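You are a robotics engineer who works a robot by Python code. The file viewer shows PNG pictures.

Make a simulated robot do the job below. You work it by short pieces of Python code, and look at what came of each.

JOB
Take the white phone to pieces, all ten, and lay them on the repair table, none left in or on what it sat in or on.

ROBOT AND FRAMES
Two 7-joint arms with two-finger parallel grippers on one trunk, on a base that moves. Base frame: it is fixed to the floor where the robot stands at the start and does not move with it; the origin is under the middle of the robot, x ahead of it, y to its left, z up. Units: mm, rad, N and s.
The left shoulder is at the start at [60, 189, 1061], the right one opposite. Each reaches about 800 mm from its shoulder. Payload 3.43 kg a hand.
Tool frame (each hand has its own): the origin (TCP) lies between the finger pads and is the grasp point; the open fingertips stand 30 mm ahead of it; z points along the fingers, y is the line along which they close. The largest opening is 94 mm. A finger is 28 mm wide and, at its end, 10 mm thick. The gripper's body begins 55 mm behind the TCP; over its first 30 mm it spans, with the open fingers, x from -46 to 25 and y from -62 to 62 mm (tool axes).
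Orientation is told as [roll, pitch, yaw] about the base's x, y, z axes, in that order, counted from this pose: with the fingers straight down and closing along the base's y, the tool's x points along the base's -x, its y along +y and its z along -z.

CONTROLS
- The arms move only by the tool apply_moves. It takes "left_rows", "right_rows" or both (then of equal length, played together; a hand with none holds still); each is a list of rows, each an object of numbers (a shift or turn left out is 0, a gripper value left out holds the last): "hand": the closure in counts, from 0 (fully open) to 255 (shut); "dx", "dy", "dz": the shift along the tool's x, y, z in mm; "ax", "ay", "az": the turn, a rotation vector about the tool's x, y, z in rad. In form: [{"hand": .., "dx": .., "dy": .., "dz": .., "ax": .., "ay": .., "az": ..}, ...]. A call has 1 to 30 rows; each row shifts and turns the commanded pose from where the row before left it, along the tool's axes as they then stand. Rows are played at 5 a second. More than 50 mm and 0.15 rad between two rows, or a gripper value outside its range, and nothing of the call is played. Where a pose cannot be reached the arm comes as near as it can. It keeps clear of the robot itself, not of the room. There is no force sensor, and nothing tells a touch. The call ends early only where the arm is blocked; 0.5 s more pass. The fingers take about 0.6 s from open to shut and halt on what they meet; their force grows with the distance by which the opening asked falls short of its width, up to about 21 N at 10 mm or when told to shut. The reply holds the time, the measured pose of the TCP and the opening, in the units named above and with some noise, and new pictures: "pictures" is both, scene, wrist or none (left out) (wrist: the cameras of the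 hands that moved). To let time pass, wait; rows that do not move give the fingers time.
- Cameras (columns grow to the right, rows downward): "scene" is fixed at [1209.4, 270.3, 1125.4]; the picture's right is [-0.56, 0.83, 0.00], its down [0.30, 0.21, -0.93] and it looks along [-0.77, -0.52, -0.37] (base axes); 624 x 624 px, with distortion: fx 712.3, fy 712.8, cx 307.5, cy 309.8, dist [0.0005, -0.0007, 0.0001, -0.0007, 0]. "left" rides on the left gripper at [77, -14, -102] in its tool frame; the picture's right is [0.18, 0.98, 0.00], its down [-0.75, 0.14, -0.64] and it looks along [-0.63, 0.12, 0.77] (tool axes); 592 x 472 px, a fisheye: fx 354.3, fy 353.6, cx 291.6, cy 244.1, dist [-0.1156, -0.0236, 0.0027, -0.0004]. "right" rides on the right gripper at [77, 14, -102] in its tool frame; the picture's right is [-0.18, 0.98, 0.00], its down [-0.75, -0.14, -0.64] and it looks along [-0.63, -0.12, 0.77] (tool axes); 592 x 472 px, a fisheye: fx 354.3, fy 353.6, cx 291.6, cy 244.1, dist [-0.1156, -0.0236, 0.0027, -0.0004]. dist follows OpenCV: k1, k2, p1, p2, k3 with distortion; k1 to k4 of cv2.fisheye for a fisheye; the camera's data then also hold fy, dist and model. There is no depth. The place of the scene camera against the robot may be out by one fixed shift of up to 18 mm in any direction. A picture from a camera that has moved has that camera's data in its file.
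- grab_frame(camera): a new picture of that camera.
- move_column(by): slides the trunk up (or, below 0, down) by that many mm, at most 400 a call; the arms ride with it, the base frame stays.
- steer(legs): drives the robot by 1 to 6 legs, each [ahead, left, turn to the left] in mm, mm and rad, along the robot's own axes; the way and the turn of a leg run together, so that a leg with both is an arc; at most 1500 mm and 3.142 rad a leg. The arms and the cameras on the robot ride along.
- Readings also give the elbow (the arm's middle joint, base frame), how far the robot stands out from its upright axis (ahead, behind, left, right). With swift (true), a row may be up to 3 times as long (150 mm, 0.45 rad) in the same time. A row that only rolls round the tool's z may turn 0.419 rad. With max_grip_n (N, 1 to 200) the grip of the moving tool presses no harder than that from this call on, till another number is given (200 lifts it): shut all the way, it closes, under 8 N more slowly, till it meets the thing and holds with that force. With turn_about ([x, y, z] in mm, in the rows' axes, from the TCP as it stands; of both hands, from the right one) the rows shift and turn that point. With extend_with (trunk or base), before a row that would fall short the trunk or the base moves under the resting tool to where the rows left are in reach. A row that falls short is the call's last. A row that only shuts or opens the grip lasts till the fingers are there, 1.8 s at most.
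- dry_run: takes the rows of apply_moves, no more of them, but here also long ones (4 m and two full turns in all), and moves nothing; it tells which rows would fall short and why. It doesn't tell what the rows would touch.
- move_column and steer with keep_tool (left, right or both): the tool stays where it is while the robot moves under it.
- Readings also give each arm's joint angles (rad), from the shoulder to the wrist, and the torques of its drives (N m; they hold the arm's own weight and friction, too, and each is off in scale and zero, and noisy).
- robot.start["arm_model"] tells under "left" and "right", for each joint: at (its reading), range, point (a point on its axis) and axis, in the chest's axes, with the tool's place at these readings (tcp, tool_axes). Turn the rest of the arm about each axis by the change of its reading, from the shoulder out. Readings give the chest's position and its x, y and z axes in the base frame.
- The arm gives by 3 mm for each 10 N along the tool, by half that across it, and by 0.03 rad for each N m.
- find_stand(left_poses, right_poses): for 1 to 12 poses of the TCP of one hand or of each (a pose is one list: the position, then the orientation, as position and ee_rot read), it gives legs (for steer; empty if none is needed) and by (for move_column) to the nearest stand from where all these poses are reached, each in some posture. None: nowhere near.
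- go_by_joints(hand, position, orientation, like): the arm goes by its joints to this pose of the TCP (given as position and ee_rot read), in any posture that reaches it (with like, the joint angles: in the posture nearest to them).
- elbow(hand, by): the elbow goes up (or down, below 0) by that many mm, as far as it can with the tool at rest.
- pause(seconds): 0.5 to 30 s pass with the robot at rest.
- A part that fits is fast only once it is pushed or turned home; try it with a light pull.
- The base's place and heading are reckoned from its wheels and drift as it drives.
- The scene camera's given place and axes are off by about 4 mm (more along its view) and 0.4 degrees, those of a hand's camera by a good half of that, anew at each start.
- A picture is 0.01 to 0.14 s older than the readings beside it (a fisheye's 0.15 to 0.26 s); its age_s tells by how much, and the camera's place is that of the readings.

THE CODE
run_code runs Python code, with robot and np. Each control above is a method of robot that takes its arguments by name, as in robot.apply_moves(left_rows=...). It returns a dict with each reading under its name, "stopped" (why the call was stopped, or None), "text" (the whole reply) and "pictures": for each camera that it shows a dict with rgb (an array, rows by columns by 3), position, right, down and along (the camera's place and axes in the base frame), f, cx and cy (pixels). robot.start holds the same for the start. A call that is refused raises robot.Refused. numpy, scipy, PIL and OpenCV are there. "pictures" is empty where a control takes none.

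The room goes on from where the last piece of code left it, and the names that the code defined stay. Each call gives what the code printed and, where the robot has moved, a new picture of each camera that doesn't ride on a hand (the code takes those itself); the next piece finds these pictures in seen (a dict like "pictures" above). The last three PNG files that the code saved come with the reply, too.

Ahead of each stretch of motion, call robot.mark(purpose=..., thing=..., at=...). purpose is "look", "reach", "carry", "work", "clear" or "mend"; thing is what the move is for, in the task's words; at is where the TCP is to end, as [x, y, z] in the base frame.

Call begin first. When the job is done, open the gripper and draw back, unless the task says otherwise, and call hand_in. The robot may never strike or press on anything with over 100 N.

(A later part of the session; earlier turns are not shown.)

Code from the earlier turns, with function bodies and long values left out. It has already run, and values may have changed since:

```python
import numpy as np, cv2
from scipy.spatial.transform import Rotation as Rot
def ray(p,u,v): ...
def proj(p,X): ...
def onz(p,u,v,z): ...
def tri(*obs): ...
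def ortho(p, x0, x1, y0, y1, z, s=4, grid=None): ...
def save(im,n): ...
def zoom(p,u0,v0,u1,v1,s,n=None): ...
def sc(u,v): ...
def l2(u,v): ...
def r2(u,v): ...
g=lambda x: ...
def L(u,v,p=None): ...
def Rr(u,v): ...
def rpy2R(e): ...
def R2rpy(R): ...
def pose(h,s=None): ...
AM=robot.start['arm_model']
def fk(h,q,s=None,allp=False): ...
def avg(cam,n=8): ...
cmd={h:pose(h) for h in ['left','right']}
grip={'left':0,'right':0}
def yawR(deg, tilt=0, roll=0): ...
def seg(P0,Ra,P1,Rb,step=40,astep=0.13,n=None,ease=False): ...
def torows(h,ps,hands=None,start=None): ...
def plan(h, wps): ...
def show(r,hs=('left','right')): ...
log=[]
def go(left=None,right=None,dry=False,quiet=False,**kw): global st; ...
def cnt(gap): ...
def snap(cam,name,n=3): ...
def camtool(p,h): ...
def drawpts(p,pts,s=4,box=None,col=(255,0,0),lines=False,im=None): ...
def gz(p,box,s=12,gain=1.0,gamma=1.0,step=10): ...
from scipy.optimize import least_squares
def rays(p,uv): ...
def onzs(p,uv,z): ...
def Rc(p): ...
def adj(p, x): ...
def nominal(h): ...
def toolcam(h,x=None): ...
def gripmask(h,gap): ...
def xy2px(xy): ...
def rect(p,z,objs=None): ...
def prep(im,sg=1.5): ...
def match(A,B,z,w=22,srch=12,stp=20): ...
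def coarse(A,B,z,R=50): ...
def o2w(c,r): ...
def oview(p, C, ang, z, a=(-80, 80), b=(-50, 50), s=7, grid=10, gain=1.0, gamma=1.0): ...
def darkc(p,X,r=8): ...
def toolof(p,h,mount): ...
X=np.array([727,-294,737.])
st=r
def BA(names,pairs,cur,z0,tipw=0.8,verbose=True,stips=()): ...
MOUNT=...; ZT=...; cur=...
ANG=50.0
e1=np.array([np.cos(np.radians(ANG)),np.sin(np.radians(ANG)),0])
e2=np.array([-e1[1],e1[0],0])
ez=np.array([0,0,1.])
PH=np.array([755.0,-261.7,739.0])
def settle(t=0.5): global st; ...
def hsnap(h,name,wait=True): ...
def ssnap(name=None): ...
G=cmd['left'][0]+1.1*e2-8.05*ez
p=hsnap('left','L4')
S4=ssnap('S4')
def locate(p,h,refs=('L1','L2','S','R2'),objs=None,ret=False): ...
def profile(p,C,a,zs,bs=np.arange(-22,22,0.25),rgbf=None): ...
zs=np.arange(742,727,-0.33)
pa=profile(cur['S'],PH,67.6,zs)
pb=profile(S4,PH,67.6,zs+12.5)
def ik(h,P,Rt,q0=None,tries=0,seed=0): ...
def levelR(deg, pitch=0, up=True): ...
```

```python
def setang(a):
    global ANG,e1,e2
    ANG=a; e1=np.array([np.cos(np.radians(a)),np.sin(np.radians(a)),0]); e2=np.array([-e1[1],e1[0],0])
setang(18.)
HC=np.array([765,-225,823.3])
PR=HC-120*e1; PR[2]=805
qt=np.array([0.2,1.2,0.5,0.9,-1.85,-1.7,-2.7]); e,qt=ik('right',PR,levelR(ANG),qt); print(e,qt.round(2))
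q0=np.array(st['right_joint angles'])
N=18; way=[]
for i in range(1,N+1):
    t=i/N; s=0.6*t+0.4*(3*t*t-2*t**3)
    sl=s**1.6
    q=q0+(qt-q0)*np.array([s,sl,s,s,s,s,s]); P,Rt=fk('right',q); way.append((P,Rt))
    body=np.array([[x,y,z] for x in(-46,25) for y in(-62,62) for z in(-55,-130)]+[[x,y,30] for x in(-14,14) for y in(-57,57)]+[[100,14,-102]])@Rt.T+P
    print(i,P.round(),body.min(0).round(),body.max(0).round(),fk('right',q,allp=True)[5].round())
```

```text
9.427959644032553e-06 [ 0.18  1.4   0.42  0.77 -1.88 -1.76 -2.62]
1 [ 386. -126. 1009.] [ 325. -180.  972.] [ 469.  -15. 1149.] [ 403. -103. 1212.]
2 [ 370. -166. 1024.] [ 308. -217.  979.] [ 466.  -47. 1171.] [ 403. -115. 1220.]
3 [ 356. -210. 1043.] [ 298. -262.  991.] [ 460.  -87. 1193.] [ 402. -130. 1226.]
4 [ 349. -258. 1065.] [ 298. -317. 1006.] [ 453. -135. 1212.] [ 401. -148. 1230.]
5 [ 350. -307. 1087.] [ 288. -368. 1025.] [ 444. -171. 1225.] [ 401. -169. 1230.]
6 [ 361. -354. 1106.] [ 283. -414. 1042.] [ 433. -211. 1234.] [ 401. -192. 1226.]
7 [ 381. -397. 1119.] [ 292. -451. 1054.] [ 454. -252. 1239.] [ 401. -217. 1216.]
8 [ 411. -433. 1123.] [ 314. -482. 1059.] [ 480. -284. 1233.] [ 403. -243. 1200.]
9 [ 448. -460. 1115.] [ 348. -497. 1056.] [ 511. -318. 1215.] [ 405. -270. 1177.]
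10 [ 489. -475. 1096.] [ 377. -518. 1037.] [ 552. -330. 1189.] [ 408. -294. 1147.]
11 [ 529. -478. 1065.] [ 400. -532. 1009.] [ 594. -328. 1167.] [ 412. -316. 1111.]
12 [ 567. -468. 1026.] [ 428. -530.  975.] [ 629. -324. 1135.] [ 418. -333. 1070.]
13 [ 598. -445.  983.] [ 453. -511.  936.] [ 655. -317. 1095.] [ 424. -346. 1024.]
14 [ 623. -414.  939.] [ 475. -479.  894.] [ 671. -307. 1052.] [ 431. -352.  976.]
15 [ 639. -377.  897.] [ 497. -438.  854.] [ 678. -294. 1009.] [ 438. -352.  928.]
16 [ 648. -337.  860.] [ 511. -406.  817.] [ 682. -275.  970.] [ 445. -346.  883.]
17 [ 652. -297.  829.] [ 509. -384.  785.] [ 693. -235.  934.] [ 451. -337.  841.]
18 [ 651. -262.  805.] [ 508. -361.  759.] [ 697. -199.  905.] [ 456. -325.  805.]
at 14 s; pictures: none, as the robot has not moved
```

```python
from scipy.interpolate import CubicSpline, PchipInterpolator
qm=np.array([0.25,0.45,0.75,1.95,-0.95,-0.3,-1.55])
def jway(h,qs,N):
    cs=PchipInterpolator(np.linspace(0,1,len(qs)),np.array(qs),axis=0); out=[]
    for i in range(1,N+1):
        t=i/N; s=0.7*t+0.3*(3*t*t-2*t**3); out.append(cs(s))
    return out
def bbox(P,Rt):
    body=np.array([[x,y,z] for x in(-46,25) for y in(-62,62) for z in(-55,-130)]+[[x,y,30] for x in(-14,14) for y in(-57,57)]+[[100,14,-102]])@Rt.T+P
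    return body.min(0).round(),body.max(0).round()
qw=jway('right',[q0,qm,qt],26); way=[fk('right',q) for q in qw]
dP=cmd['right'][0]-fk('right',q0)[0]
way=[(P+dP*(1-(i+1)/len(way)),Rt) for i,(P,Rt) in enumerate(way)]
rows=torows('right',way)
for (P,Rt),row in zip(way,rows): print(P.round(),*bbox(P,Rt),round(np.linalg.norm([row['dx'],row['dy'],row['dz']])),round(np.linalg.norm([row['ax'],row['ay'],row['az']]),3))
print(robot.dry_run(right_rows=rows)['text'])
```

```text
[398. -93. 980.] [ 334. -156.  948.] [ 474.    5. 1112.] 18 0.125
[395. -92. 961.] [ 332. -164.  928.] [4.780e+02 1.000e+00 1.095e+03] 19 0.137
[392. -93. 942.] [ 331. -171.  908.] [ 481.   -5. 1077.] 19 0.149
[391. -95. 923.] [ 334. -177.  888.] [ 483.  -15. 1058.] 19 0.16
[391. -99. 903.] [ 339. -181.  869.] [ 483.  -28. 1039.] 20 0.171
[ 393. -104.  884.] [ 330. -184.  849.] [ 483.  -39. 1019.] 20 0.18
[ 398. -110.  864.] [ 324. -184.  829.] [480. -43. 999.] 21 0.188
[ 407. -117.  844.] [ 323. -184.  810.] [477. -48. 979.] 22 0.194
[ 418. -125.  825.] [ 326. -185.  790.] [477. -52. 961.] 24 0.199
[ 432. -133.  807.] [ 335. -194.  771.] [496. -48. 944.] 25 0.203
[ 450. -140.  790.] [ 349. -201.  752.] [515. -47. 928.] 26 0.205
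[ 470. -147.  775.] [ 368. -205.  734.] [536. -49. 915.] 26 0.206
[ 492. -152.  762.] [ 391. -206.  717.] [555. -53. 905.] 26 0.206
[ 516. -160.  753.] [ 412. -215.  703.] [577. -63. 897.] 26 0.207
[ 539. -172.  746.] [ 423. -236.  692.] [604. -80. 891.] 27 0.212
[ 563. -187.  743.] [ 437. -256.  684.] [ 628. -103.  887.] 28 0.216
[ 585. -203.  743.] [ 452. -275.  681.] [ 649. -122.  883.] 28 0.219
[ 606. -219.  746.] [ 467. -292.  683.] [ 666. -128.  880.] 26 0.221
[ 623. -233.  752.] [ 477. -304.  690.] [ 681. -138.  876.] 24 0.221
[ 638. -246.  760.] [ 488. -313.  701.] [ 691. -150.  871.] 20 0.218
[ 649. -255.  768.] [ 500. -318.  715.] [ 696. -164.  868.] 17 0.213
[ 655. -261.  777.] [ 512. -325.  721.] [ 696. -180.  878.] 13 0.205
[ 659. -264.  786.] [ 522. -337.  729.] [ 691. -193.  888.] 10 0.195
[ 659. -265.  793.] [ 518. -348.  738.] [ 696. -202.  895.] 8 0.182
[ 656. -264.  800.] [ 513. -356.  749.] [ 698. -201.  901.] 7 0.167
[ 651. -262.  805.] [ 508. -361.  759.] [ 697. -199.  905.] 8 0.151
every row is in reach
at 14 s; pictures: scene
```

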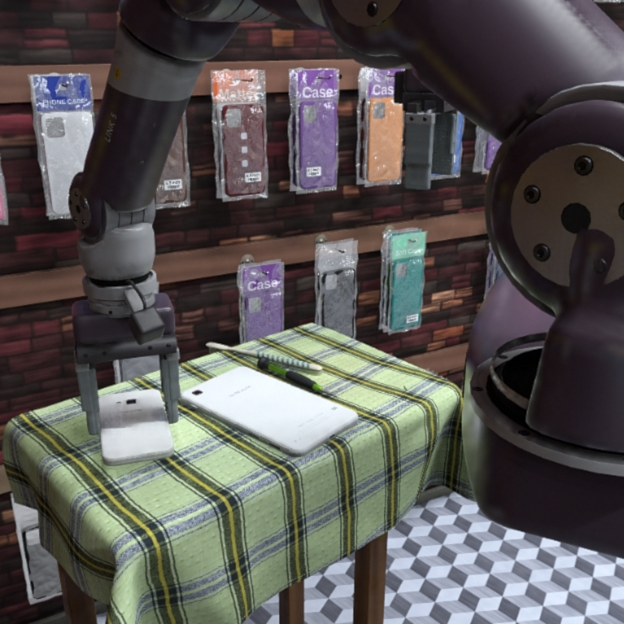

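```python
qm=np.array([0.2,0.25,0.62,1.85,-1.1,-0.45,-1.5])
N=27
qw=jway('right',[q0,qm,qt],N); way=[fk('right',q) for q in qw]
ts=np.arange(1,N+1)/N
Pc=PchipInterpolator([0,.3,.55,.8,1],np.array([cmd['right'][0],[440,-170,965],[540,-250,915],[630,-275,850],PR]),axis=0)
way=[(Pc(t),Rt) for t,(P,Rt) in zip(ts,way)]; way[-1]=(PR,levelR(ANG))
rows=torows('right',way); q=q0
for (P,Rt),row in zip(way,rows):
    e,q=ik('right',P,Rt,q)
    print(P.round(),*bbox(P,Rt),round(np.linalg.norm([row['dx'],row['dy'],row['dz']])),round(np.linalg.norm([row['ax'],row['ay'],row['az']]),3),round(e,1),q.round(2))
GL=HC+[0,0,28.0]
P0,Ra=cmd['left']; Rb=yawR(ANG-180); rv=Rot.from_matrix(Ra.T@Rb).as_rotvec()
sm=lambda t: np.clip(t,0,1)**2*(3-2*np.clip(t,0,1))
lway=[(P0+(GL-P0)*np.array([sm((t-.15)/.85),sm((t-.15)/.85),sm(t)]),Ra@Rot.from_rotvec(rv*sm((t-.15)/.85)).as_matrix()) for t in ts]
r=robot.dry_run(right_rows=rows,left_rows=torows('left',lway)); print(r['text'])
```

```text
[ 403. -102.  995.] [ 340. -161.  962.] [4.820e+02 1.000e+00 1.129e+03] 9 0.139 0.0 [ 0.39 -0.19  0.39  2.15 -0.07  0.75 -0.47]
[ 405. -110.  992.] [ 345. -174.  955.] [ 494.   -7. 1129.] 9 0.152 0.0 [ 0.34 -0.19  0.41  2.15 -0.14  0.7  -0.5 ]
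[ 409. -119.  989.] [ 349. -185.  949.] [ 504.  -17. 1128.] 10 0.164 0.0 [ 0.29 -0.19  0.42  2.16 -0.22  0.64 -0.54]
[ 414. -129.  985.] [ 357. -195.  942.] [ 513.  -29. 1126.] 11 0.176 0.0 [ 0.25 -0.2   0.44  2.17 -0.3   0.57 -0.59]
[ 419. -138.  980.] [ 368. -202.  935.] [ 518.  -44. 1123.] 12 0.186 0.0 [ 0.21 -0.2   0.47  2.18 -0.39  0.5  -0.65]
[ 425. -148.  976.] [ 364. -211.  928.] [ 518.  -49. 1120.] 13 0.195 0.0 [ 0.19 -0.21  0.49  2.19 -0.47  0.41 -0.73]
[ 432. -159.  971.] [ 358. -224.  920.] [ 514.  -51. 1116.] 13 0.202 0.0 [ 0.18 -0.21  0.52  2.21 -0.56  0.31 -0.82]
[ 439. -169.  966.] [ 355. -234.  913.] [ 506.  -57. 1111.] 14 0.207 0.0 [ 0.18 -0.2   0.53  2.22 -0.64  0.19 -0.93]
[ 448. -180.  960.] [ 355. -246.  906.] [ 512.  -61. 1106.] 16 0.21 0.0 [ 0.2  -0.18  0.54  2.23 -0.74  0.07 -1.04]
[ 461. -194.  953.] [ 362. -259.  897.] [ 525.  -63. 1099.] 19 0.211 0.0 [ 0.21 -0.15  0.58  2.2  -0.83 -0.06 -1.14]
[ 476. -208.  946.] [ 373. -270.  889.] [ 542.  -71. 1091.] 22 0.21 0.0 [ 0.22 -0.12  0.63  2.16 -0.92 -0.18 -1.25]
[ 493. -221.  939.] [ 389. -279.  880.] [ 556.  -85. 1082.] 23 0.207 0.0 [ 0.23 -0.08  0.68  2.1  -1.   -0.3  -1.36]
[ 511. -234.  930.] [ 407. -283.  871.] [ 569. -101. 1073.] 23 0.202 0.0 [ 0.24 -0.02  0.72  2.04 -1.08 -0.42 -1.47]
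[ 527. -244.  922.] [ 415. -284.  861.] [ 590. -120. 1062.] 21 0.197 0.0 [ 0.26  0.04  0.75  1.97 -1.16 -0.54 -1.58]
[ 542. -251.  914.] [ 419. -280.  853.] [ 607. -140. 1050.] 19 0.195 0.0 [ 0.27  0.11  0.78  1.89 -1.24 -0.66 -1.69]
[ 557. -256.  905.] [ 426. -293.  844.] [ 622. -142. 1036.] 18 0.192 0.0 [ 0.28  0.19  0.81  1.81 -1.32 -0.77 -1.81]
[ 573. -262.  895.] [ 436. -306.  836.] [ 636. -145. 1020.] 19 0.188 0.0 [ 0.29  0.28  0.82  1.71 -1.39 -0.88 -1.91]
[ 588. -266.  885.] [ 447. -317.  827.] [ 648. -150. 1003.] 19 0.184 0.0 [ 0.28  0.38  0.83  1.61 -1.46 -0.98 -2.01]
[ 603. -270.  875.] [ 456. -326.  820.] [ 660. -158.  984.] 18 0.178 0.0 [ 0.27  0.49  0.82  1.5  -1.53 -1.08 -2.1 ]
[ 616. -273.  865.] [ 466. -332.  814.] [ 668. -168.  973.] 16 0.172 0.0 [ 0.26  0.6   0.81  1.39 -1.59 -1.17 -2.18]
[ 626. -275.  855.] [ 477. -334.  806.] [ 673. -180.  964.] 14 0.165 0.0 [ 0.25  0.71  0.79  1.27 -1.65 -1.27 -2.25]
[ 632. -275.  846.] [ 488. -338.  795.] [ 673. -192.  955.] 11 0.157 0.0 [ 0.24  0.83  0.75  1.16 -1.71 -1.36 -2.32]
[ 638. -274.  838.] [ 499. -344.  786.] [ 672. -202.  946.] 10 0.148 0.0 [ 0.23  0.94  0.72  1.06 -1.76 -1.45 -2.39]
[ 643. -273.  829.] [ 504. -352.  778.] [ 679. -208.  936.] 10 0.139 0.0 [ 0.22  1.05  0.67  0.95 -1.8  -1.53 -2.44]
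[ 647. -270.  821.] [ 505. -357.  771.] [ 687. -207.  926.] 10 0.129 0.0 [ 0.2   1.16  0.62  0.85 -1.83 -1.62 -2.5 ]
[ 650. -267.  813.] [ 506. -360.  765.] [ 694. -203.  915.] 9 0.119 0.0 [ 0.19  1.26  0.57  0.76 -1.86 -1.69 -2.55]
[ 651. -262.  805.] [ 508. -361.  759.] [ 697. -199.  905.] 9 0.108 0.0 [ 0.18  1.37  0.52  0.68 -1.88 -1.77 -2.59]
every row is in reach
at 14 s; pictures: scene
```

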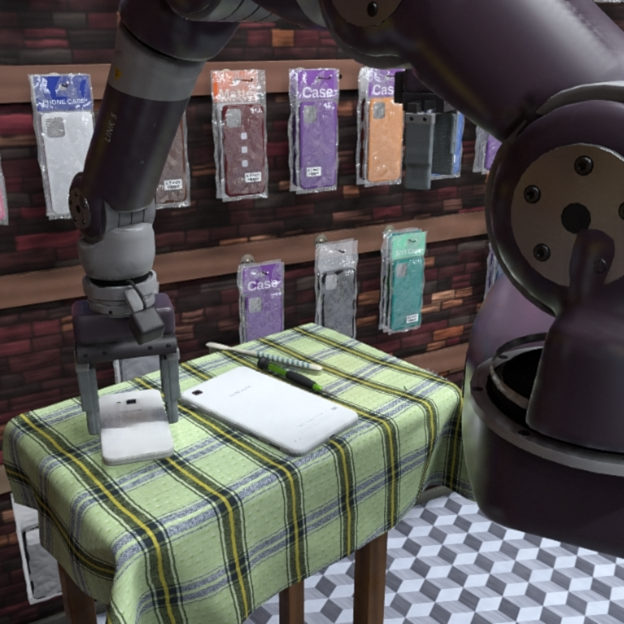

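```python
def play(left=None,right=None,lh=None,rh=None,quiet=False,**kw):
    global st
    d={}
    if left: d['left_rows']=torows('left',left,lh)
    if right: d['right_rows']=torows('right',right,rh)
    r=robot.apply_moves(**d,**kw); st=r; log.append({k:v for k,v in r.items() if k!='pictures'})
    for h,w,g in(('left',left,lh),('right',right,rh)):
        if w:
            cmd[h]=w[-1]
            if g: grip[h]=[x for x in g if x is not None][-1]
    if not quiet: show(r,[h for h,w in(('left',left),('right',right)) if w])
    return r
HC=HC+[0,0,10]; PR=PR+[0,0,10]; GL=HC+[0,0,28.0]
way=[(P+[0,0,10*t],Rt) for t,(P,Rt) in zip(ts,way)]
lway=[(P0+(GL-P0)*np.array([sm((t-.15)/.85),sm((t-.15)/.85),sm(t)]),Ra@Rot.from_rotvec(rv*sm((t-.15)/.85)).as_matrix()) for t in ts]
robot.mark(purpose='reach',thing='body of the white phone',at=PR.tolist())
play(left=lway,right=way,swift=True)
settle()
pr=hsnap('right','R3',False); pl=hsnap('left','L5',False); S5=ssnap('S5')
zoom(pr,0,0,592,472,2,'right.png'); zoom(pl,0,0,592,472,2,'left.png'); show(st)
```

```text
t 21.0 stopped None {"left joints allow a turn about the tool's z of": [1.92, -4.014], "right joints allow a turn about the tool's z of": [5.585, -0.524]}
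left [ 764.2 -226.2  862. ] [0.0, 0.002, -2.825] gap 68.7 err [-0.8 -1.2  0.7] [ 0.     0.002 -0.002] q [-0.339, 0.583, 0.398, 1.508, -0.002, 0.651, -1.047] tq [0.45, -14.01, -9.91, -3.53, -0.01, -0.02, 0.09]
right [ 652.1 -263.9  815.9] [-1.916, 1.565, 1.539] gap 94.0 err [ 1.2 -1.8  0.9] [-0.001  0.002  0.005] q [0.178, 1.326, 0.618, 0.588, -1.871, -1.775, -2.562] tq [0.03, -10.63, -6.86, -3.52, 0.71, -1.44, 0.04]
t 21.5 stopped None {}
left [ 764.1 -226.2  862. ] [0.0, 0.002, -2.825] gap 68.7 err [-0.9 -1.2  0.7] [ 0.     0.002 -0.002] q [-0.339, 0.583, 0.398, 1.508, -0.002, 0.651, -1.045] tq [0.45, -14.0, -9.95, -3.55, 0.01, 0.0, 0.06]
right [ 652.1 -264.   816. ] [-1.925, 1.564, 1.533] gap 94.0 err [ 1.2 -1.9  1. ] [0.002 0.002 0.006] q [0.178, 1.328, 0.618, 0.588, -1.871, -1.775, -2.56] tq [-0.1, -10.68, -6.81, -3.43, 0.76, -1.41, 0.05]
at 22 s; pictures: scene, right.png, left.png
```

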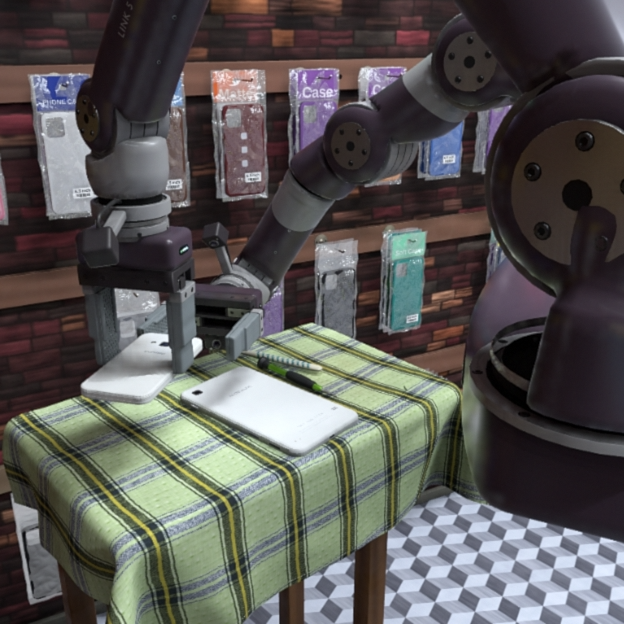

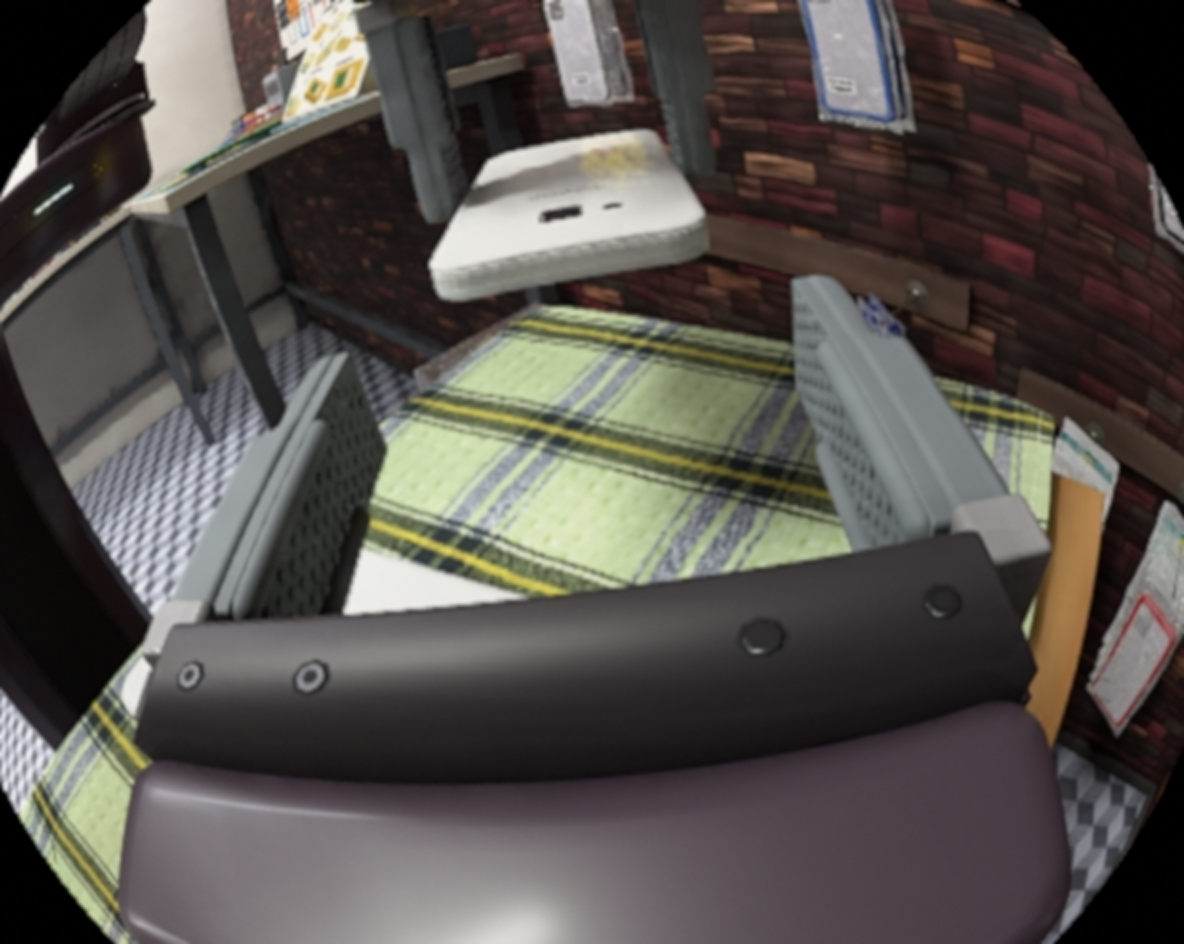

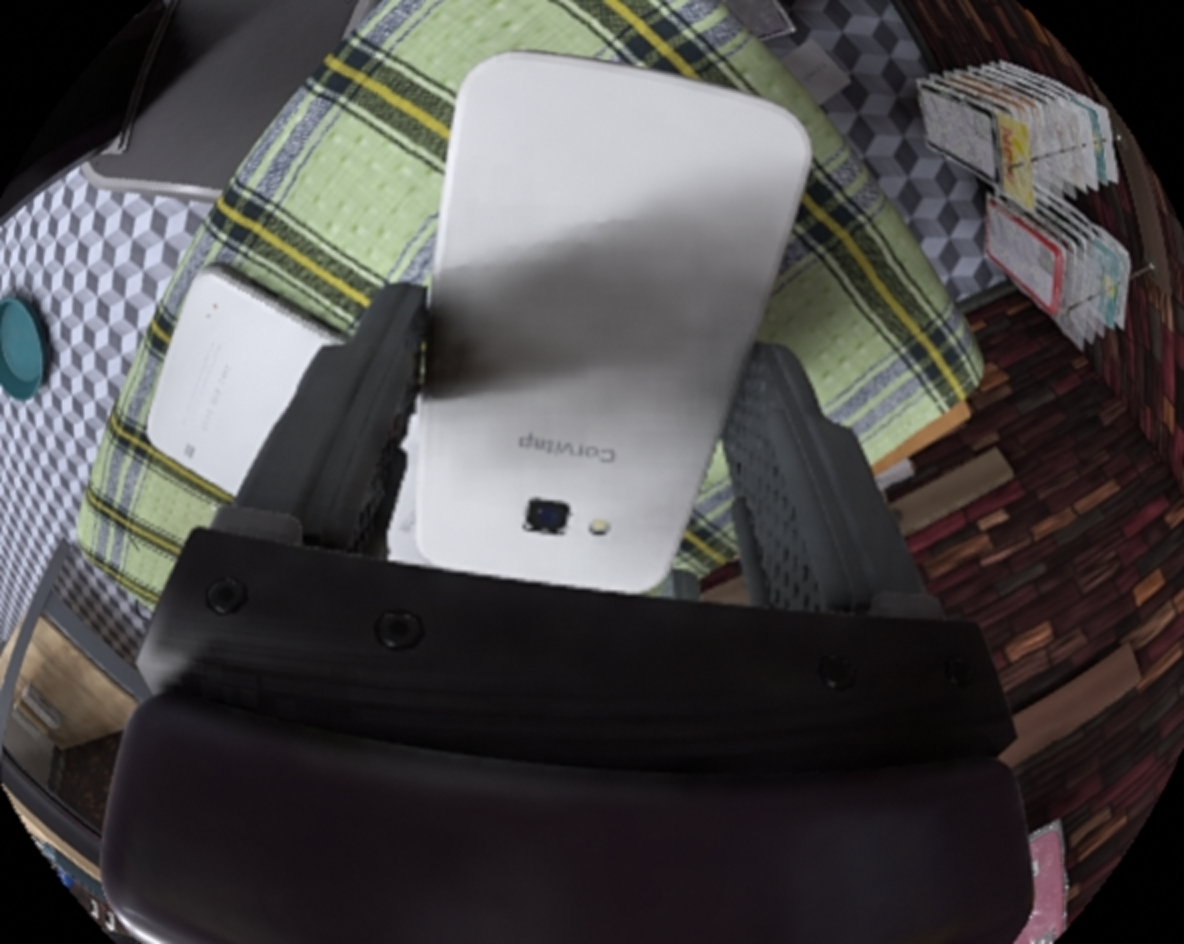

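```python
pr2=dict(pr); pr2['rgb']=avg('right',10)['rgb']
save(gz(pr2,(200,55,370,160),8,1.0,1.0),'a.png')
def faceview(p,O,ea,a=(-40,40),z=(-14,6),s=14,gain=1,gamma=1,eu=None):
    eu=ez if eu is None else eu
    A,Z=np.meshgrid(np.arange(a[0],a[1],1/s),np.arange(z[1],z[0],-1/s))
    uv=proj(p,O+A[...,None]*ea+Z[...,None]*eu).astype(np.float32)
    im=cv2.remap(p['rgb'],uv[...,0],uv[...,1],cv2.INTER_CUBIC)
    im=(np.clip(im/255.*gain,0,1)**gamma*255).astype(np.uint8)
    for zz in range(int(z[0])+1,int(z[1])):
        r=int((z[1]-zz)*s); cv2.line(im,(0,r),(6,r),(255,0,0),1)
        if zz%2==0: cv2.putText(im,str(zz),(8,r+4),0,0.35,(255,0,0),1)
    for x in range(int(np.ceil(a[0]/10))*10,int(a[1]),10):
        c=int((x-a[0])*s); cv2.line(im,(c,0),(c,6),(255,0,0),1); cv2.putText(im,str(x),(c-8,18),0,0.35,(255,0,0),1)
    return im
im=faceview(pr2,HC-67.6*e1,-e2)
g=im.astype(float).mean(2); im2=np.clip((g-90)*2.5,0,255).astype(np.uint8)
save(np.vstack([im,np.dstack([im2]*3)]),'b.png')
save(gz(S5,(70,310,270,415),6,1.0,1.0),'c.png')
print(g[:,int(25*14):int(55*14)].mean(1)[::4].round())
```

```text
[229. 229. 230. 226. 228. 231. 231. 231. 231. 231. 230. 230. 230. 230.
 229. 226. 220. 208. 193. 178. 168. 163. 161. 158. 153. 148. 143. 138.
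 133. 128. 125. 123. 122. 123. 124. 124. 125. 126. 128. 128. 128. 126.
 123. 121. 119. 117. 112. 103.  90.  73.  55.  41.  34.  32.  32.  33.
  35.  36.  37.  38.  39.  40.  41.  43.  44.  46.  48.  51.  55.  60.]
at 22 s; pictures: a.png, b.png, c.png
```

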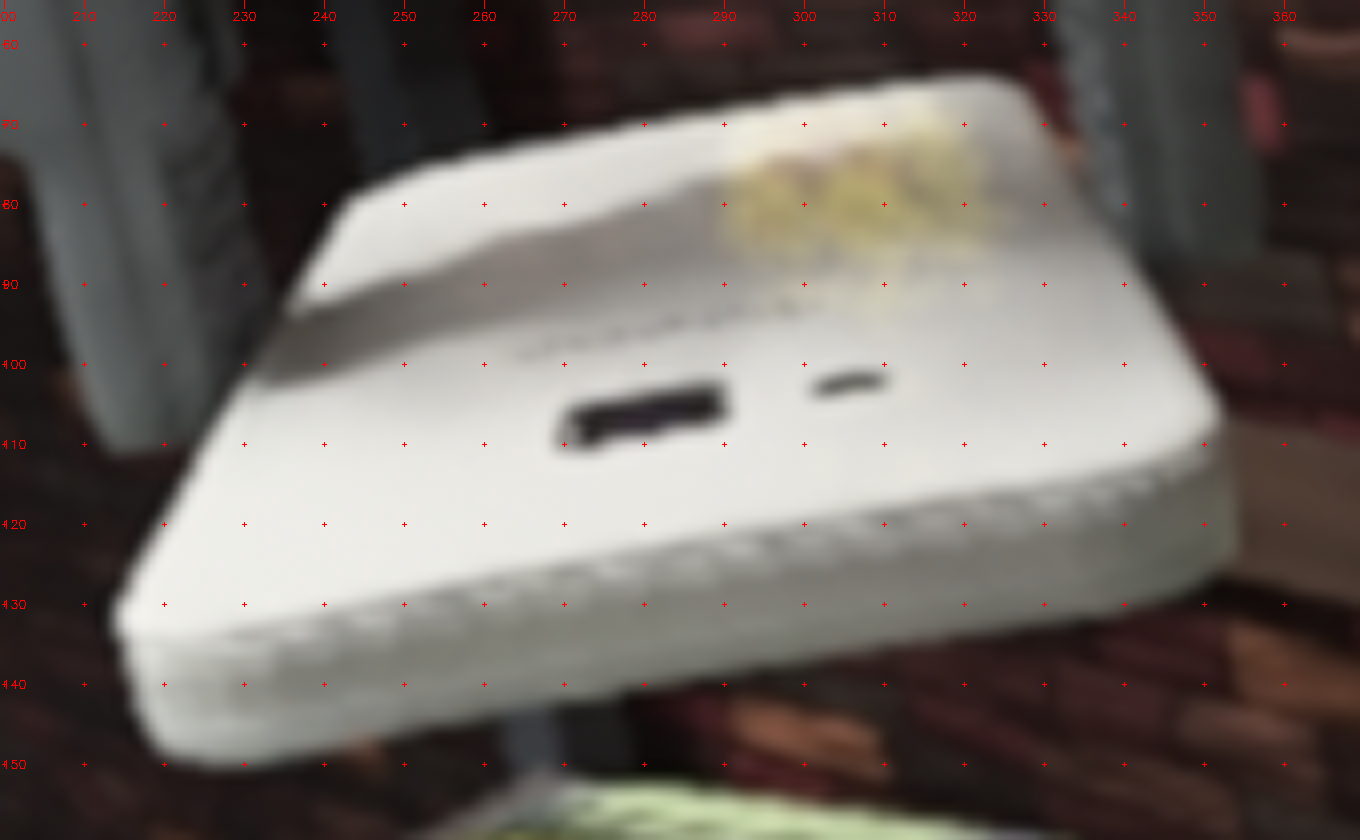

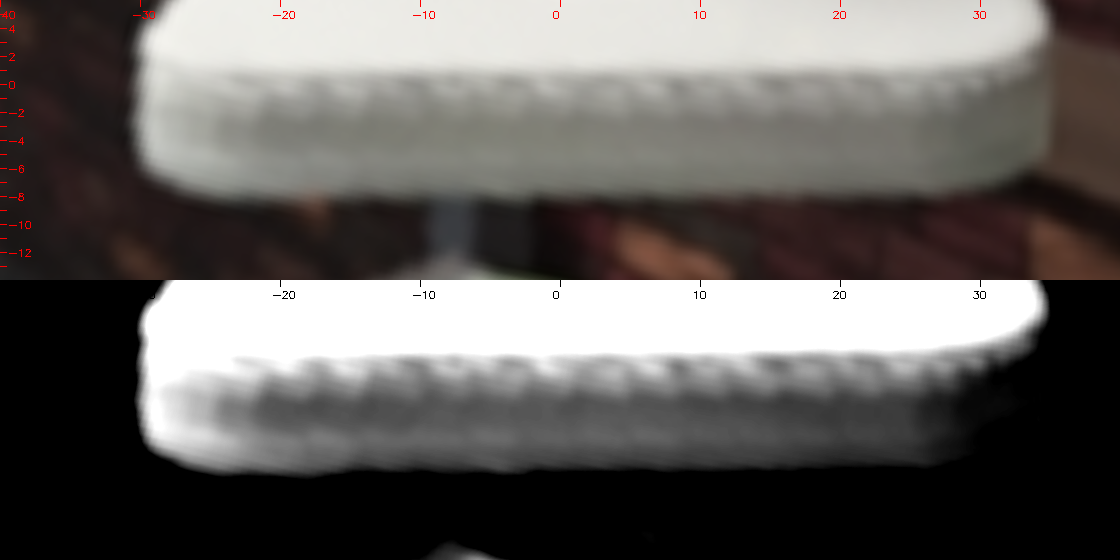

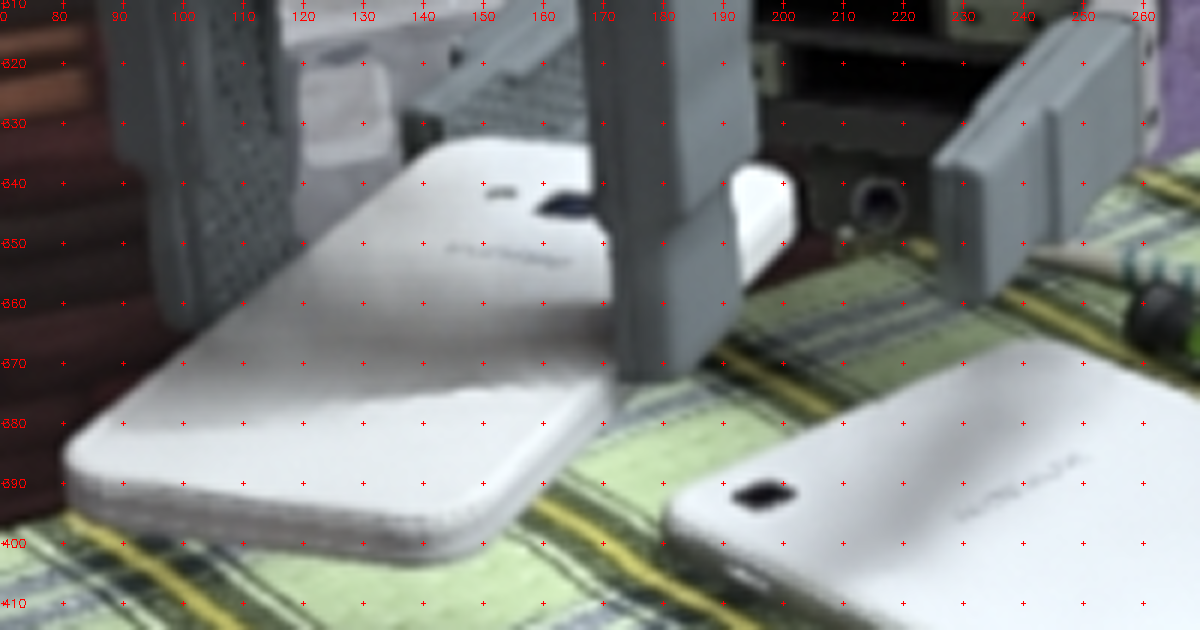

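```python
cur['R3']=locate(cur['R3'],'right'); cur['L5']=locate(cur['L5'],'left')
Xl=HC-43*e1
def px(p,u,v): return (p,u,v)
o=[darkc(cur['L5'],Xl,15),(cur['R3'],280.3,106.3)]
print('lens',tri(*o), Xl)
print('lens px',proj(cur['R3'],Xl),proj(S5,Xl))
PRt,RRt=toolof(cur['R3'],'right',MOUNT['right'])
T=np.array([(13.6,47.9,30),(13.6,-47.9,30),(-13.6,47.9,30),(-13.6,-47.9,30)])@RRt.T+PRt
print(T.round(1),proj(S5,T))
PLt,RLt=toolof(cur['L5'],'left',MOUNT['left'])
T=np.array([(13.6,35.2,30),(13.6,-35.2,30),(-13.6,35.2,30),(-13.6,-35.2,30)])@RLt.T+PLt
print(T.round(1),proj(S5,T),proj(cur['R3'],T))
def rrect(L=135.4,W=68.4,r=11,n=8):
    pts=[]
    for cx,cy,a0 in((L/2-r,W/2-r,0),(-L/2+r,W/2-r,90),(-L/2+r,-W/2+r,180),(L/2-r,-W/2+r,270)):
        for a in np.radians(np.linspace(a0,a0+90,n)): pts.append((cx+r*np.cos(a),cy+r*np.sin(a)))
    pts.append(pts[0]); pts=np.array(pts)
    out=[]
    for i in range(len(pts)-1):
        k=max(1,int(np.linalg.norm(pts[i+1]-pts[i])/3)); out+=[pts[i]+(pts[i+1]-pts[i])*j/k for j in range(k)]
    return np.array(out+[pts[0]])
RR=rrect()
def outline(p,C,M,box,s,zs=(-1.5,-9.3)):
    im=None
    for z,col in zip(zs,((255,0,0),(0,120,255),(0,200,0))):
        im=drawpts(p,np.c_[RR,np.full(len(RR),z)]@M.T+C,s,box,col,True,im)
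    return im
M=np.array([e1,e2,ez]).T; Cn=tri(*o)[0]+43*e1
pr2.update({k:cur['R3'][k] for k in('position','right','down','along')})
save(outline(pr2,Cn,M,(200,55,370,160),8),'a.png'); save(outline(S5,Cn,M,(70,310,270,415),6),'b.png'); save(outline(cur['L5'],Cn,M,(190,10,420,310),3),'c.png')
```

```text
located 128 res 0.11 corr [-0.8  1.7  0.6] TCP [ 650.92 -262.46  812.84] -cmd [ 0.04 -0.38 -2.16] [ 0.0053  0.0006 -0.0023]
located 64 res 0.09 corr [-0.   0.4  0.7] TCP [ 764.33 -226.29  861.34] -cmd [-0.67 -1.29  0.04] [-0.0017 -0.0026  0.0008]
lens (array([ 723.5, -238.5,  833.6]), array([0.2, 0.2])) [ 724.1045698  -238.28773076  833.3       ]
lens px [279.99321903 106.55014734] [164.56079835 344.39178508]
[[ 694.2 -298.9  826.2]
 [ 664.8 -207.7  826.7]
 [ 694.2 -298.8  799. ]
 [ 664.8 -207.6  799.5]] [[143.13342669 329.12214734]
 [224.61975109 337.3796379 ]
 [145.24152289 351.62272173]
 [225.77001585 360.4366609 ]]
[[ 788.2 -255.6  831.4]
 [ 766.4 -188.7  831.3]
 [ 762.4 -264.   831.4]
 [ 740.6 -197.1  831.2]] [[105.28111985 364.81826586]
 [172.52675769 373.01086645]
 [119.04997634 353.55396672]
 [184.24301103 361.19491654]] [[336.14327966  78.61431876]
 [234.05678356  96.73852804]
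 [341.71852787  87.61411749]
 [227.47117085 108.01077793]]
at 22 s; pictures: a.png, b.png, c.png
```

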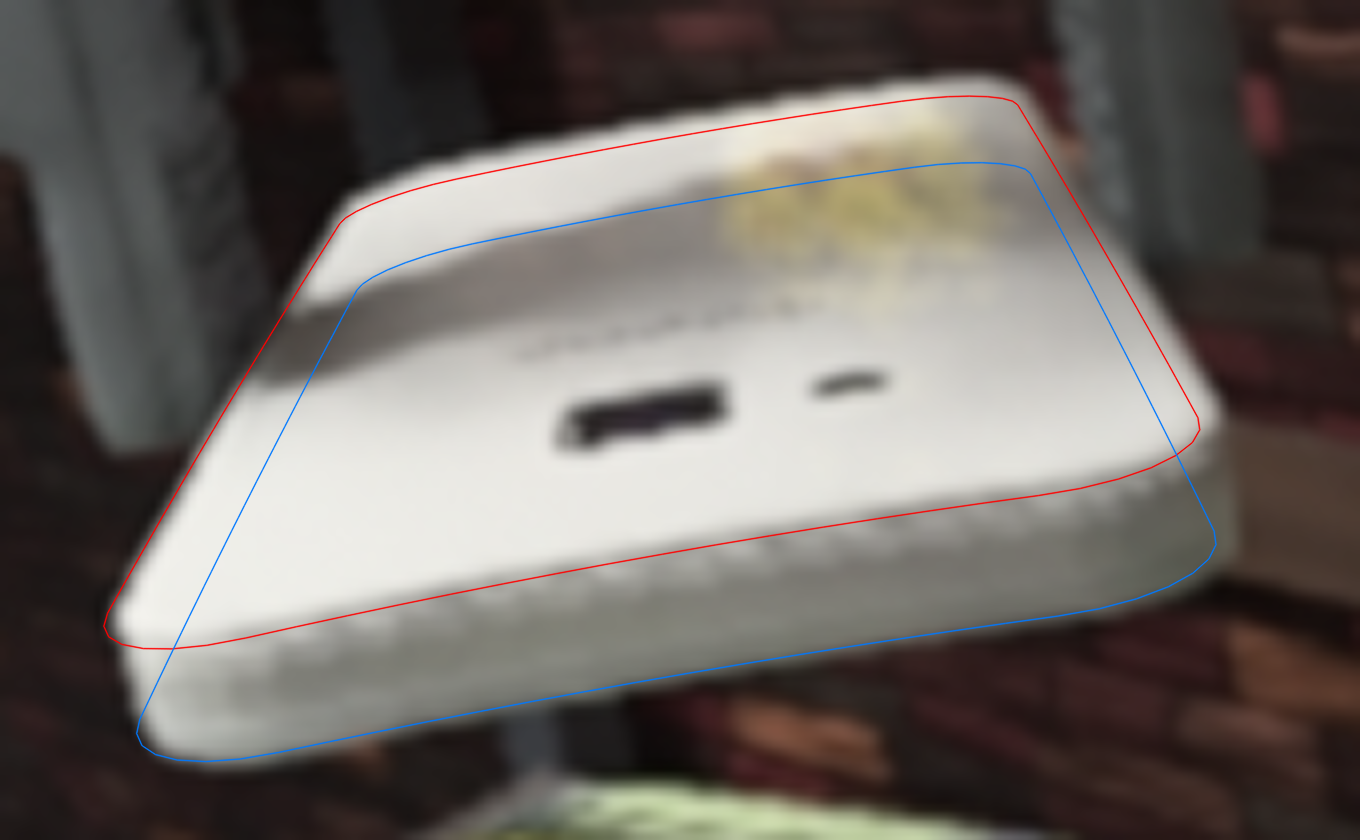

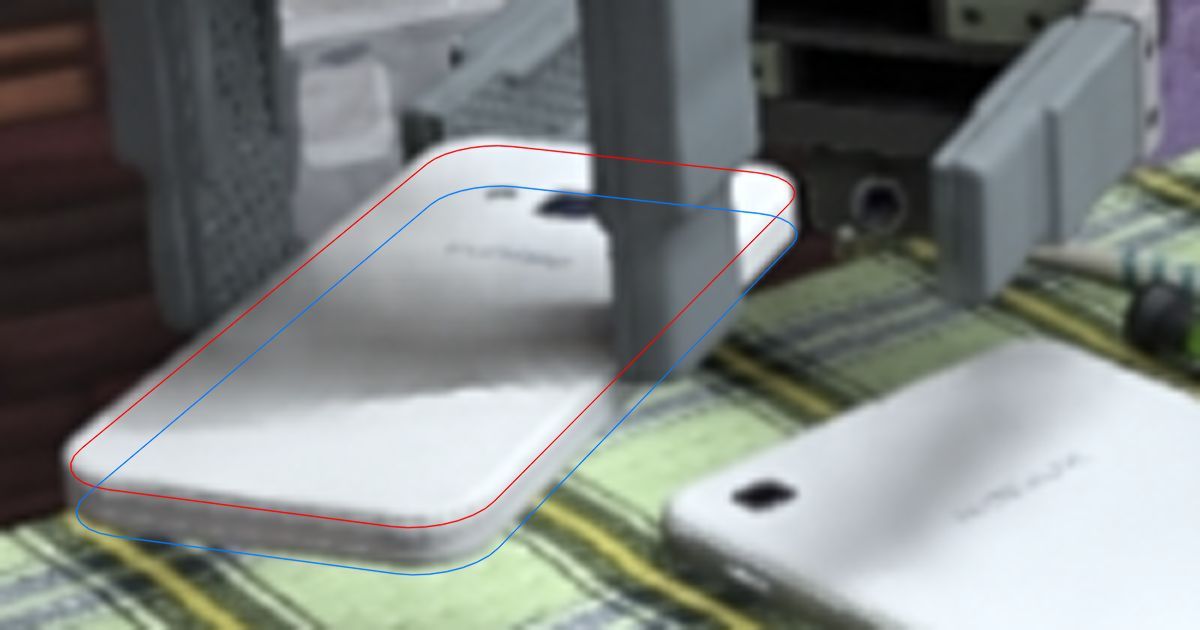

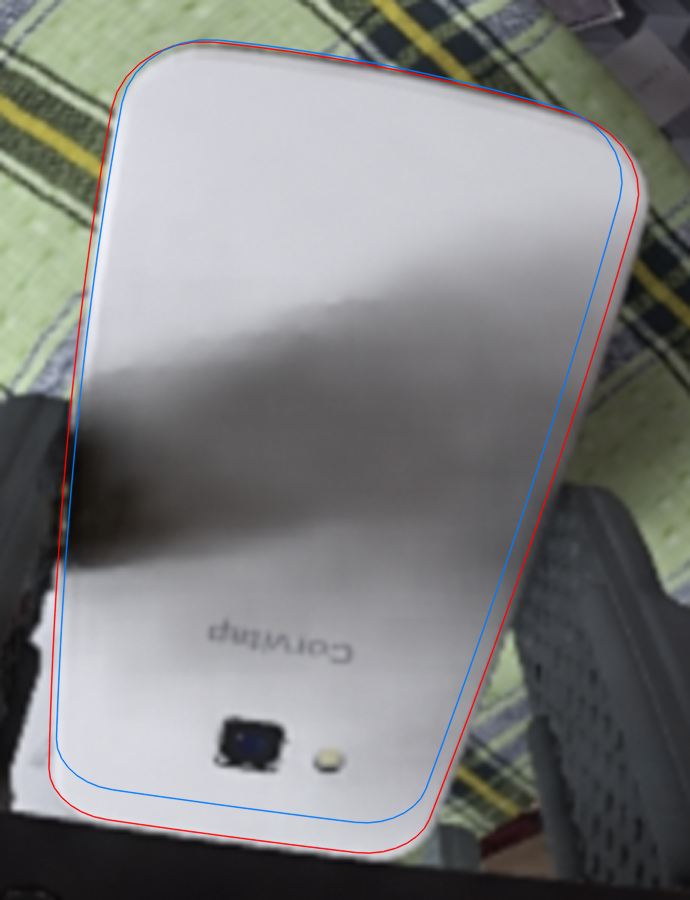

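```python
PR2=cmd['right'][0]+71*e1-0.3*e2
robot.mark(purpose='reach',thing='body of the white phone',at=PR2.tolist())
go(right=[dict(P=PR2,hand=cnt(76),ease=True,step=15)])
settle()
pr=hsnap('right','R4',False); pr['rgb']=avg('right',8)['rgb']; S6=ssnap('S6')
cur['R4']=pr=locate(pr,'right')
zoom(pr,0,0,592,472,2,'right.png')
Cn=Cn-0.7*e2+0.3*ez
save(faceview(pr,Cn-67.7*e1,-e2),'a.png')
save(gz(S6,(70,310,270,415),6,1.0,1.0),'c.png')
```

```text
t 22.9 stopped None {"right joints allow a turn about the tool's z of": [5.76, -0.524]}
right [ 720.  -240.   813.8] [-1.405, 1.571, 2.051] gap 76.1 err [ 1.5  0.4 -1.2] [ 0.  0. -0.] q [0.031, 1.21, 0.723, 0.675, -1.756, -1.677, -2.62] tq [0.07, -10.79, -6.82, -3.35, 0.71, -1.45, 0.02]
no match
at 23 s; pictures: scene, right.png, a.png, c.png
```

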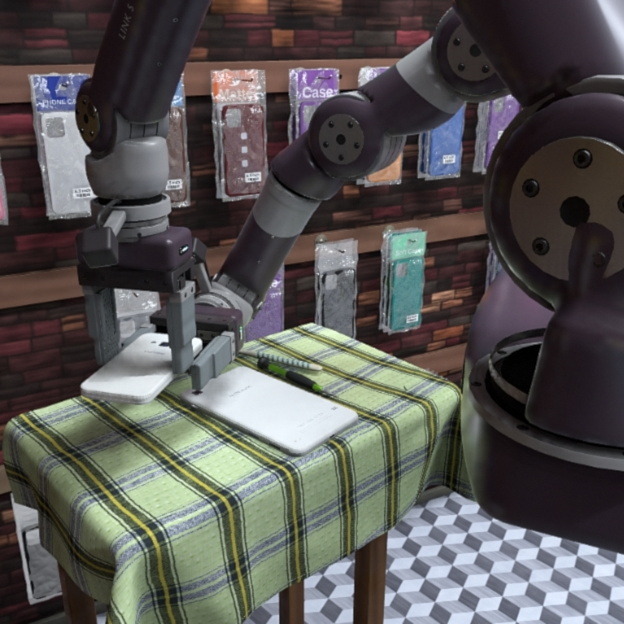

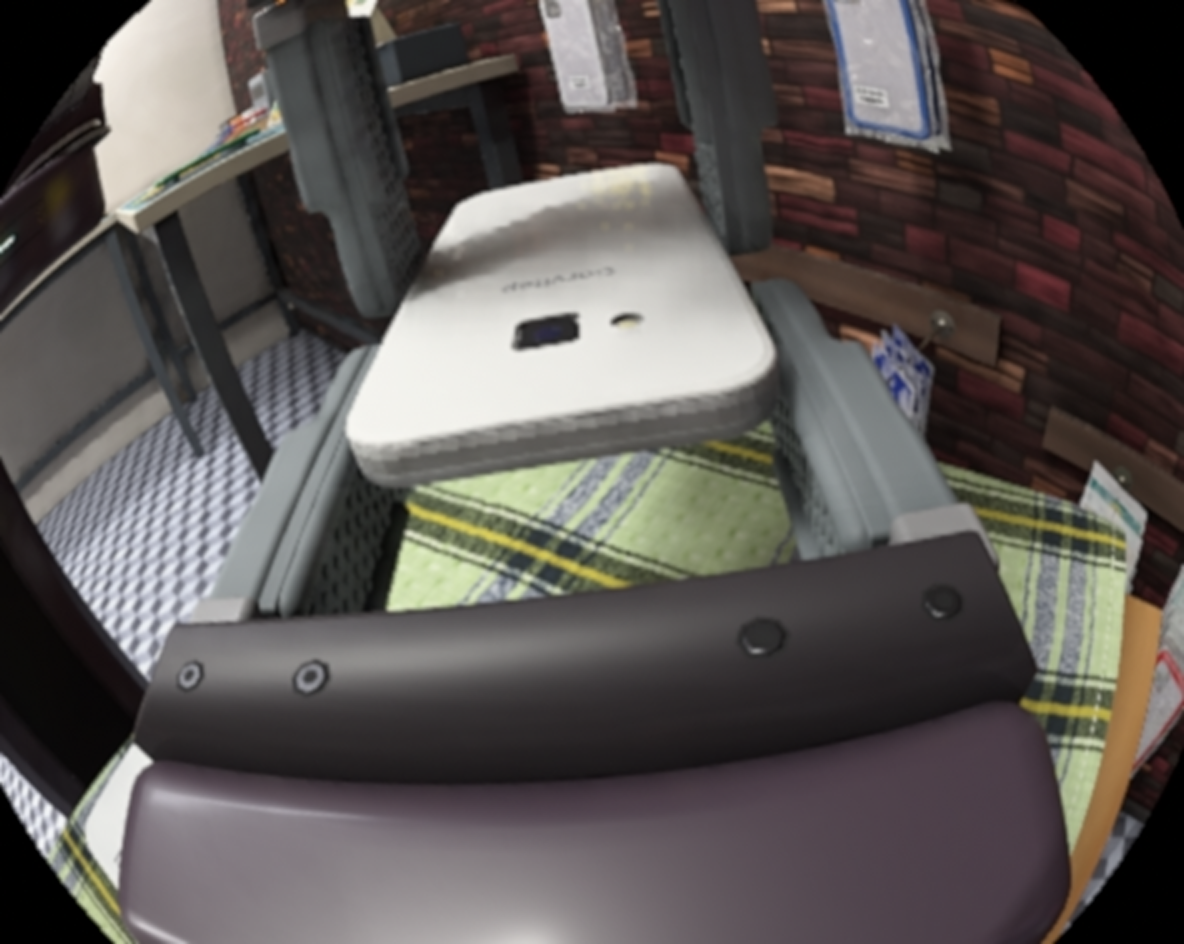

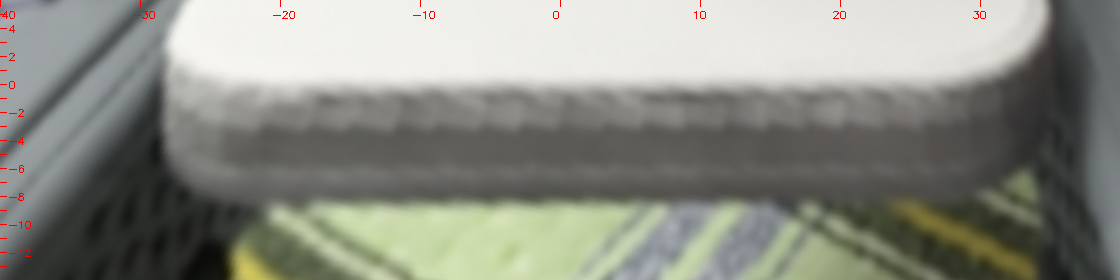

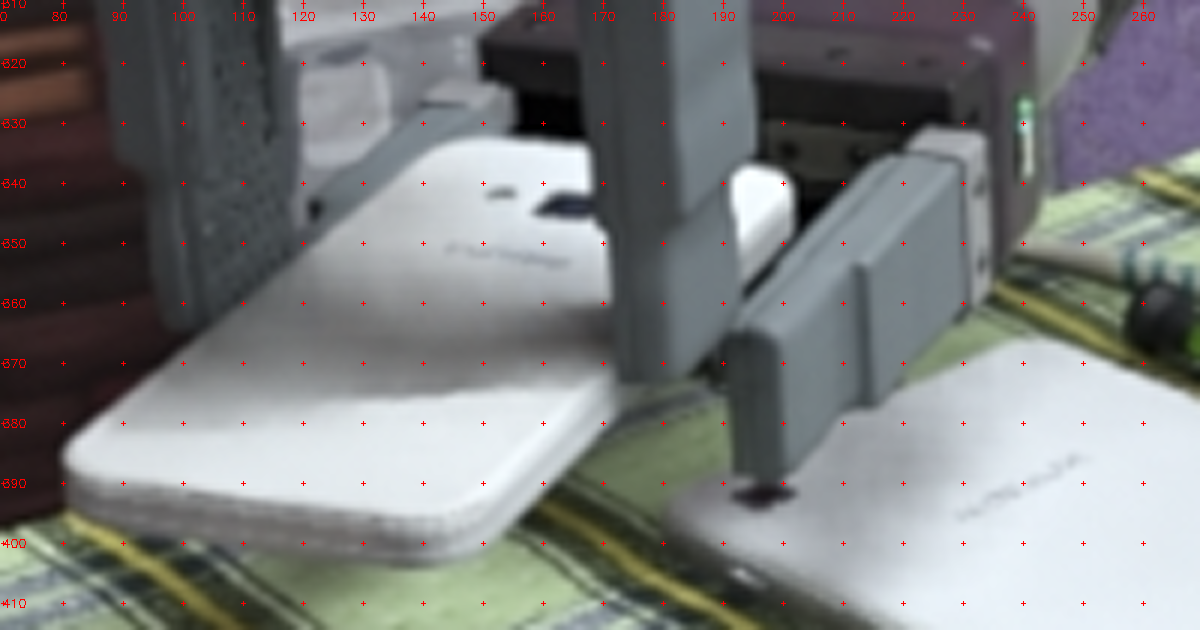

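```python
pr['rgb']=avg('right',16)['rgb']
def enh(im,lo,hi): return np.clip((im.astype(float)-lo)/(hi-lo)*255,0,255).astype(np.uint8)
a=enh(zoom(pr,165,195,285,255,11),60,210); b=enh(zoom(pr,280,165,400,235,11),50,200)
save(np.vstack([a,b]),'a.png')
g=faceview(pr,Cn-67.7*e1,-e2).astype(float)[:,int(25*14):int(55*14)].mean(1)
for i in range(70,220,4): print(round(6-i/14,1),g[i].round(1))
PRt,RRt=toolof(pr,'right',MOUNT['right']); print(PRt,RRt.round(4))
save(outline(pr,Cn,M,(160,70,410,260),5),'b.png')
```

```text
1.0 [233.6 232.5 227.2]
0.7 [230.7 229.6 224.2]
0.4 [221.7 220.6 215.3]
0.1 [205.9 204.6 199.4]
-0.1 [184.9 183.3 178.5]
-0.4 [160.7 159.1 154.7]
-0.7 [138.6 137.  133. ]
-1.0 [127.  125.4 121.7]
-1.3 [125.6 124.  120.3]
-1.6 [126.4 124.8 121.1]
-1.9 [126.2 124.6 120.7]
-2.1 [125.6 123.8 120. ]
-2.4 [123.6 121.8 117.9]
-2.7 [117.4 115.7 111.7]
-3.0 [106.8 105.  101.2]
-3.3 [96.4 94.6 90.9]
-3.6 [91.  89.  85.6]
-3.9 [90.  88.1 84.6]
-4.1 [90.6 88.6 85.2]
-4.4 [91.1 89.1 85.7]
-4.7 [91.2 89.3 85.9]
-5.0 [91.2 89.4 85.8]
-5.3 [91.7 90.  86.4]
-5.6 [94.1 92.6 89. ]
-5.9 [98.7 97.4 93.9]
-6.1 [102.7 101.6  98.2]
-6.4 [102.7 101.6  98.3]
-6.7 [98.8 97.7 94.5]
-7.0 [93.8 92.6 89.5]
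-7.3 [89.3 88.2 84.9]
-7.6 [85.2 84.6 80.4]
-7.9 [84.5 85.1 78.4]
-8.1 [95.  97.7 86.5]
-8.4 [119.8 125.3 107.8]
-8.7 [149.4 157.8 133.8]
-9.0 [171.7 182.4 153.1]
-9.3 [182.  194.1 161.5]
-9.6 [183.8 196.6 162.4]
[ 717.96251078 -243.32466835  814.30499148] [[-2.000e-04  3.076e-01  9.515e-01]
 [ 3.000e-04 -9.515e-01  3.076e-01]
 [ 1.000e+00  3.000e-04  1.000e-04]]
at 23 s; pictures: a.png, b.png
```

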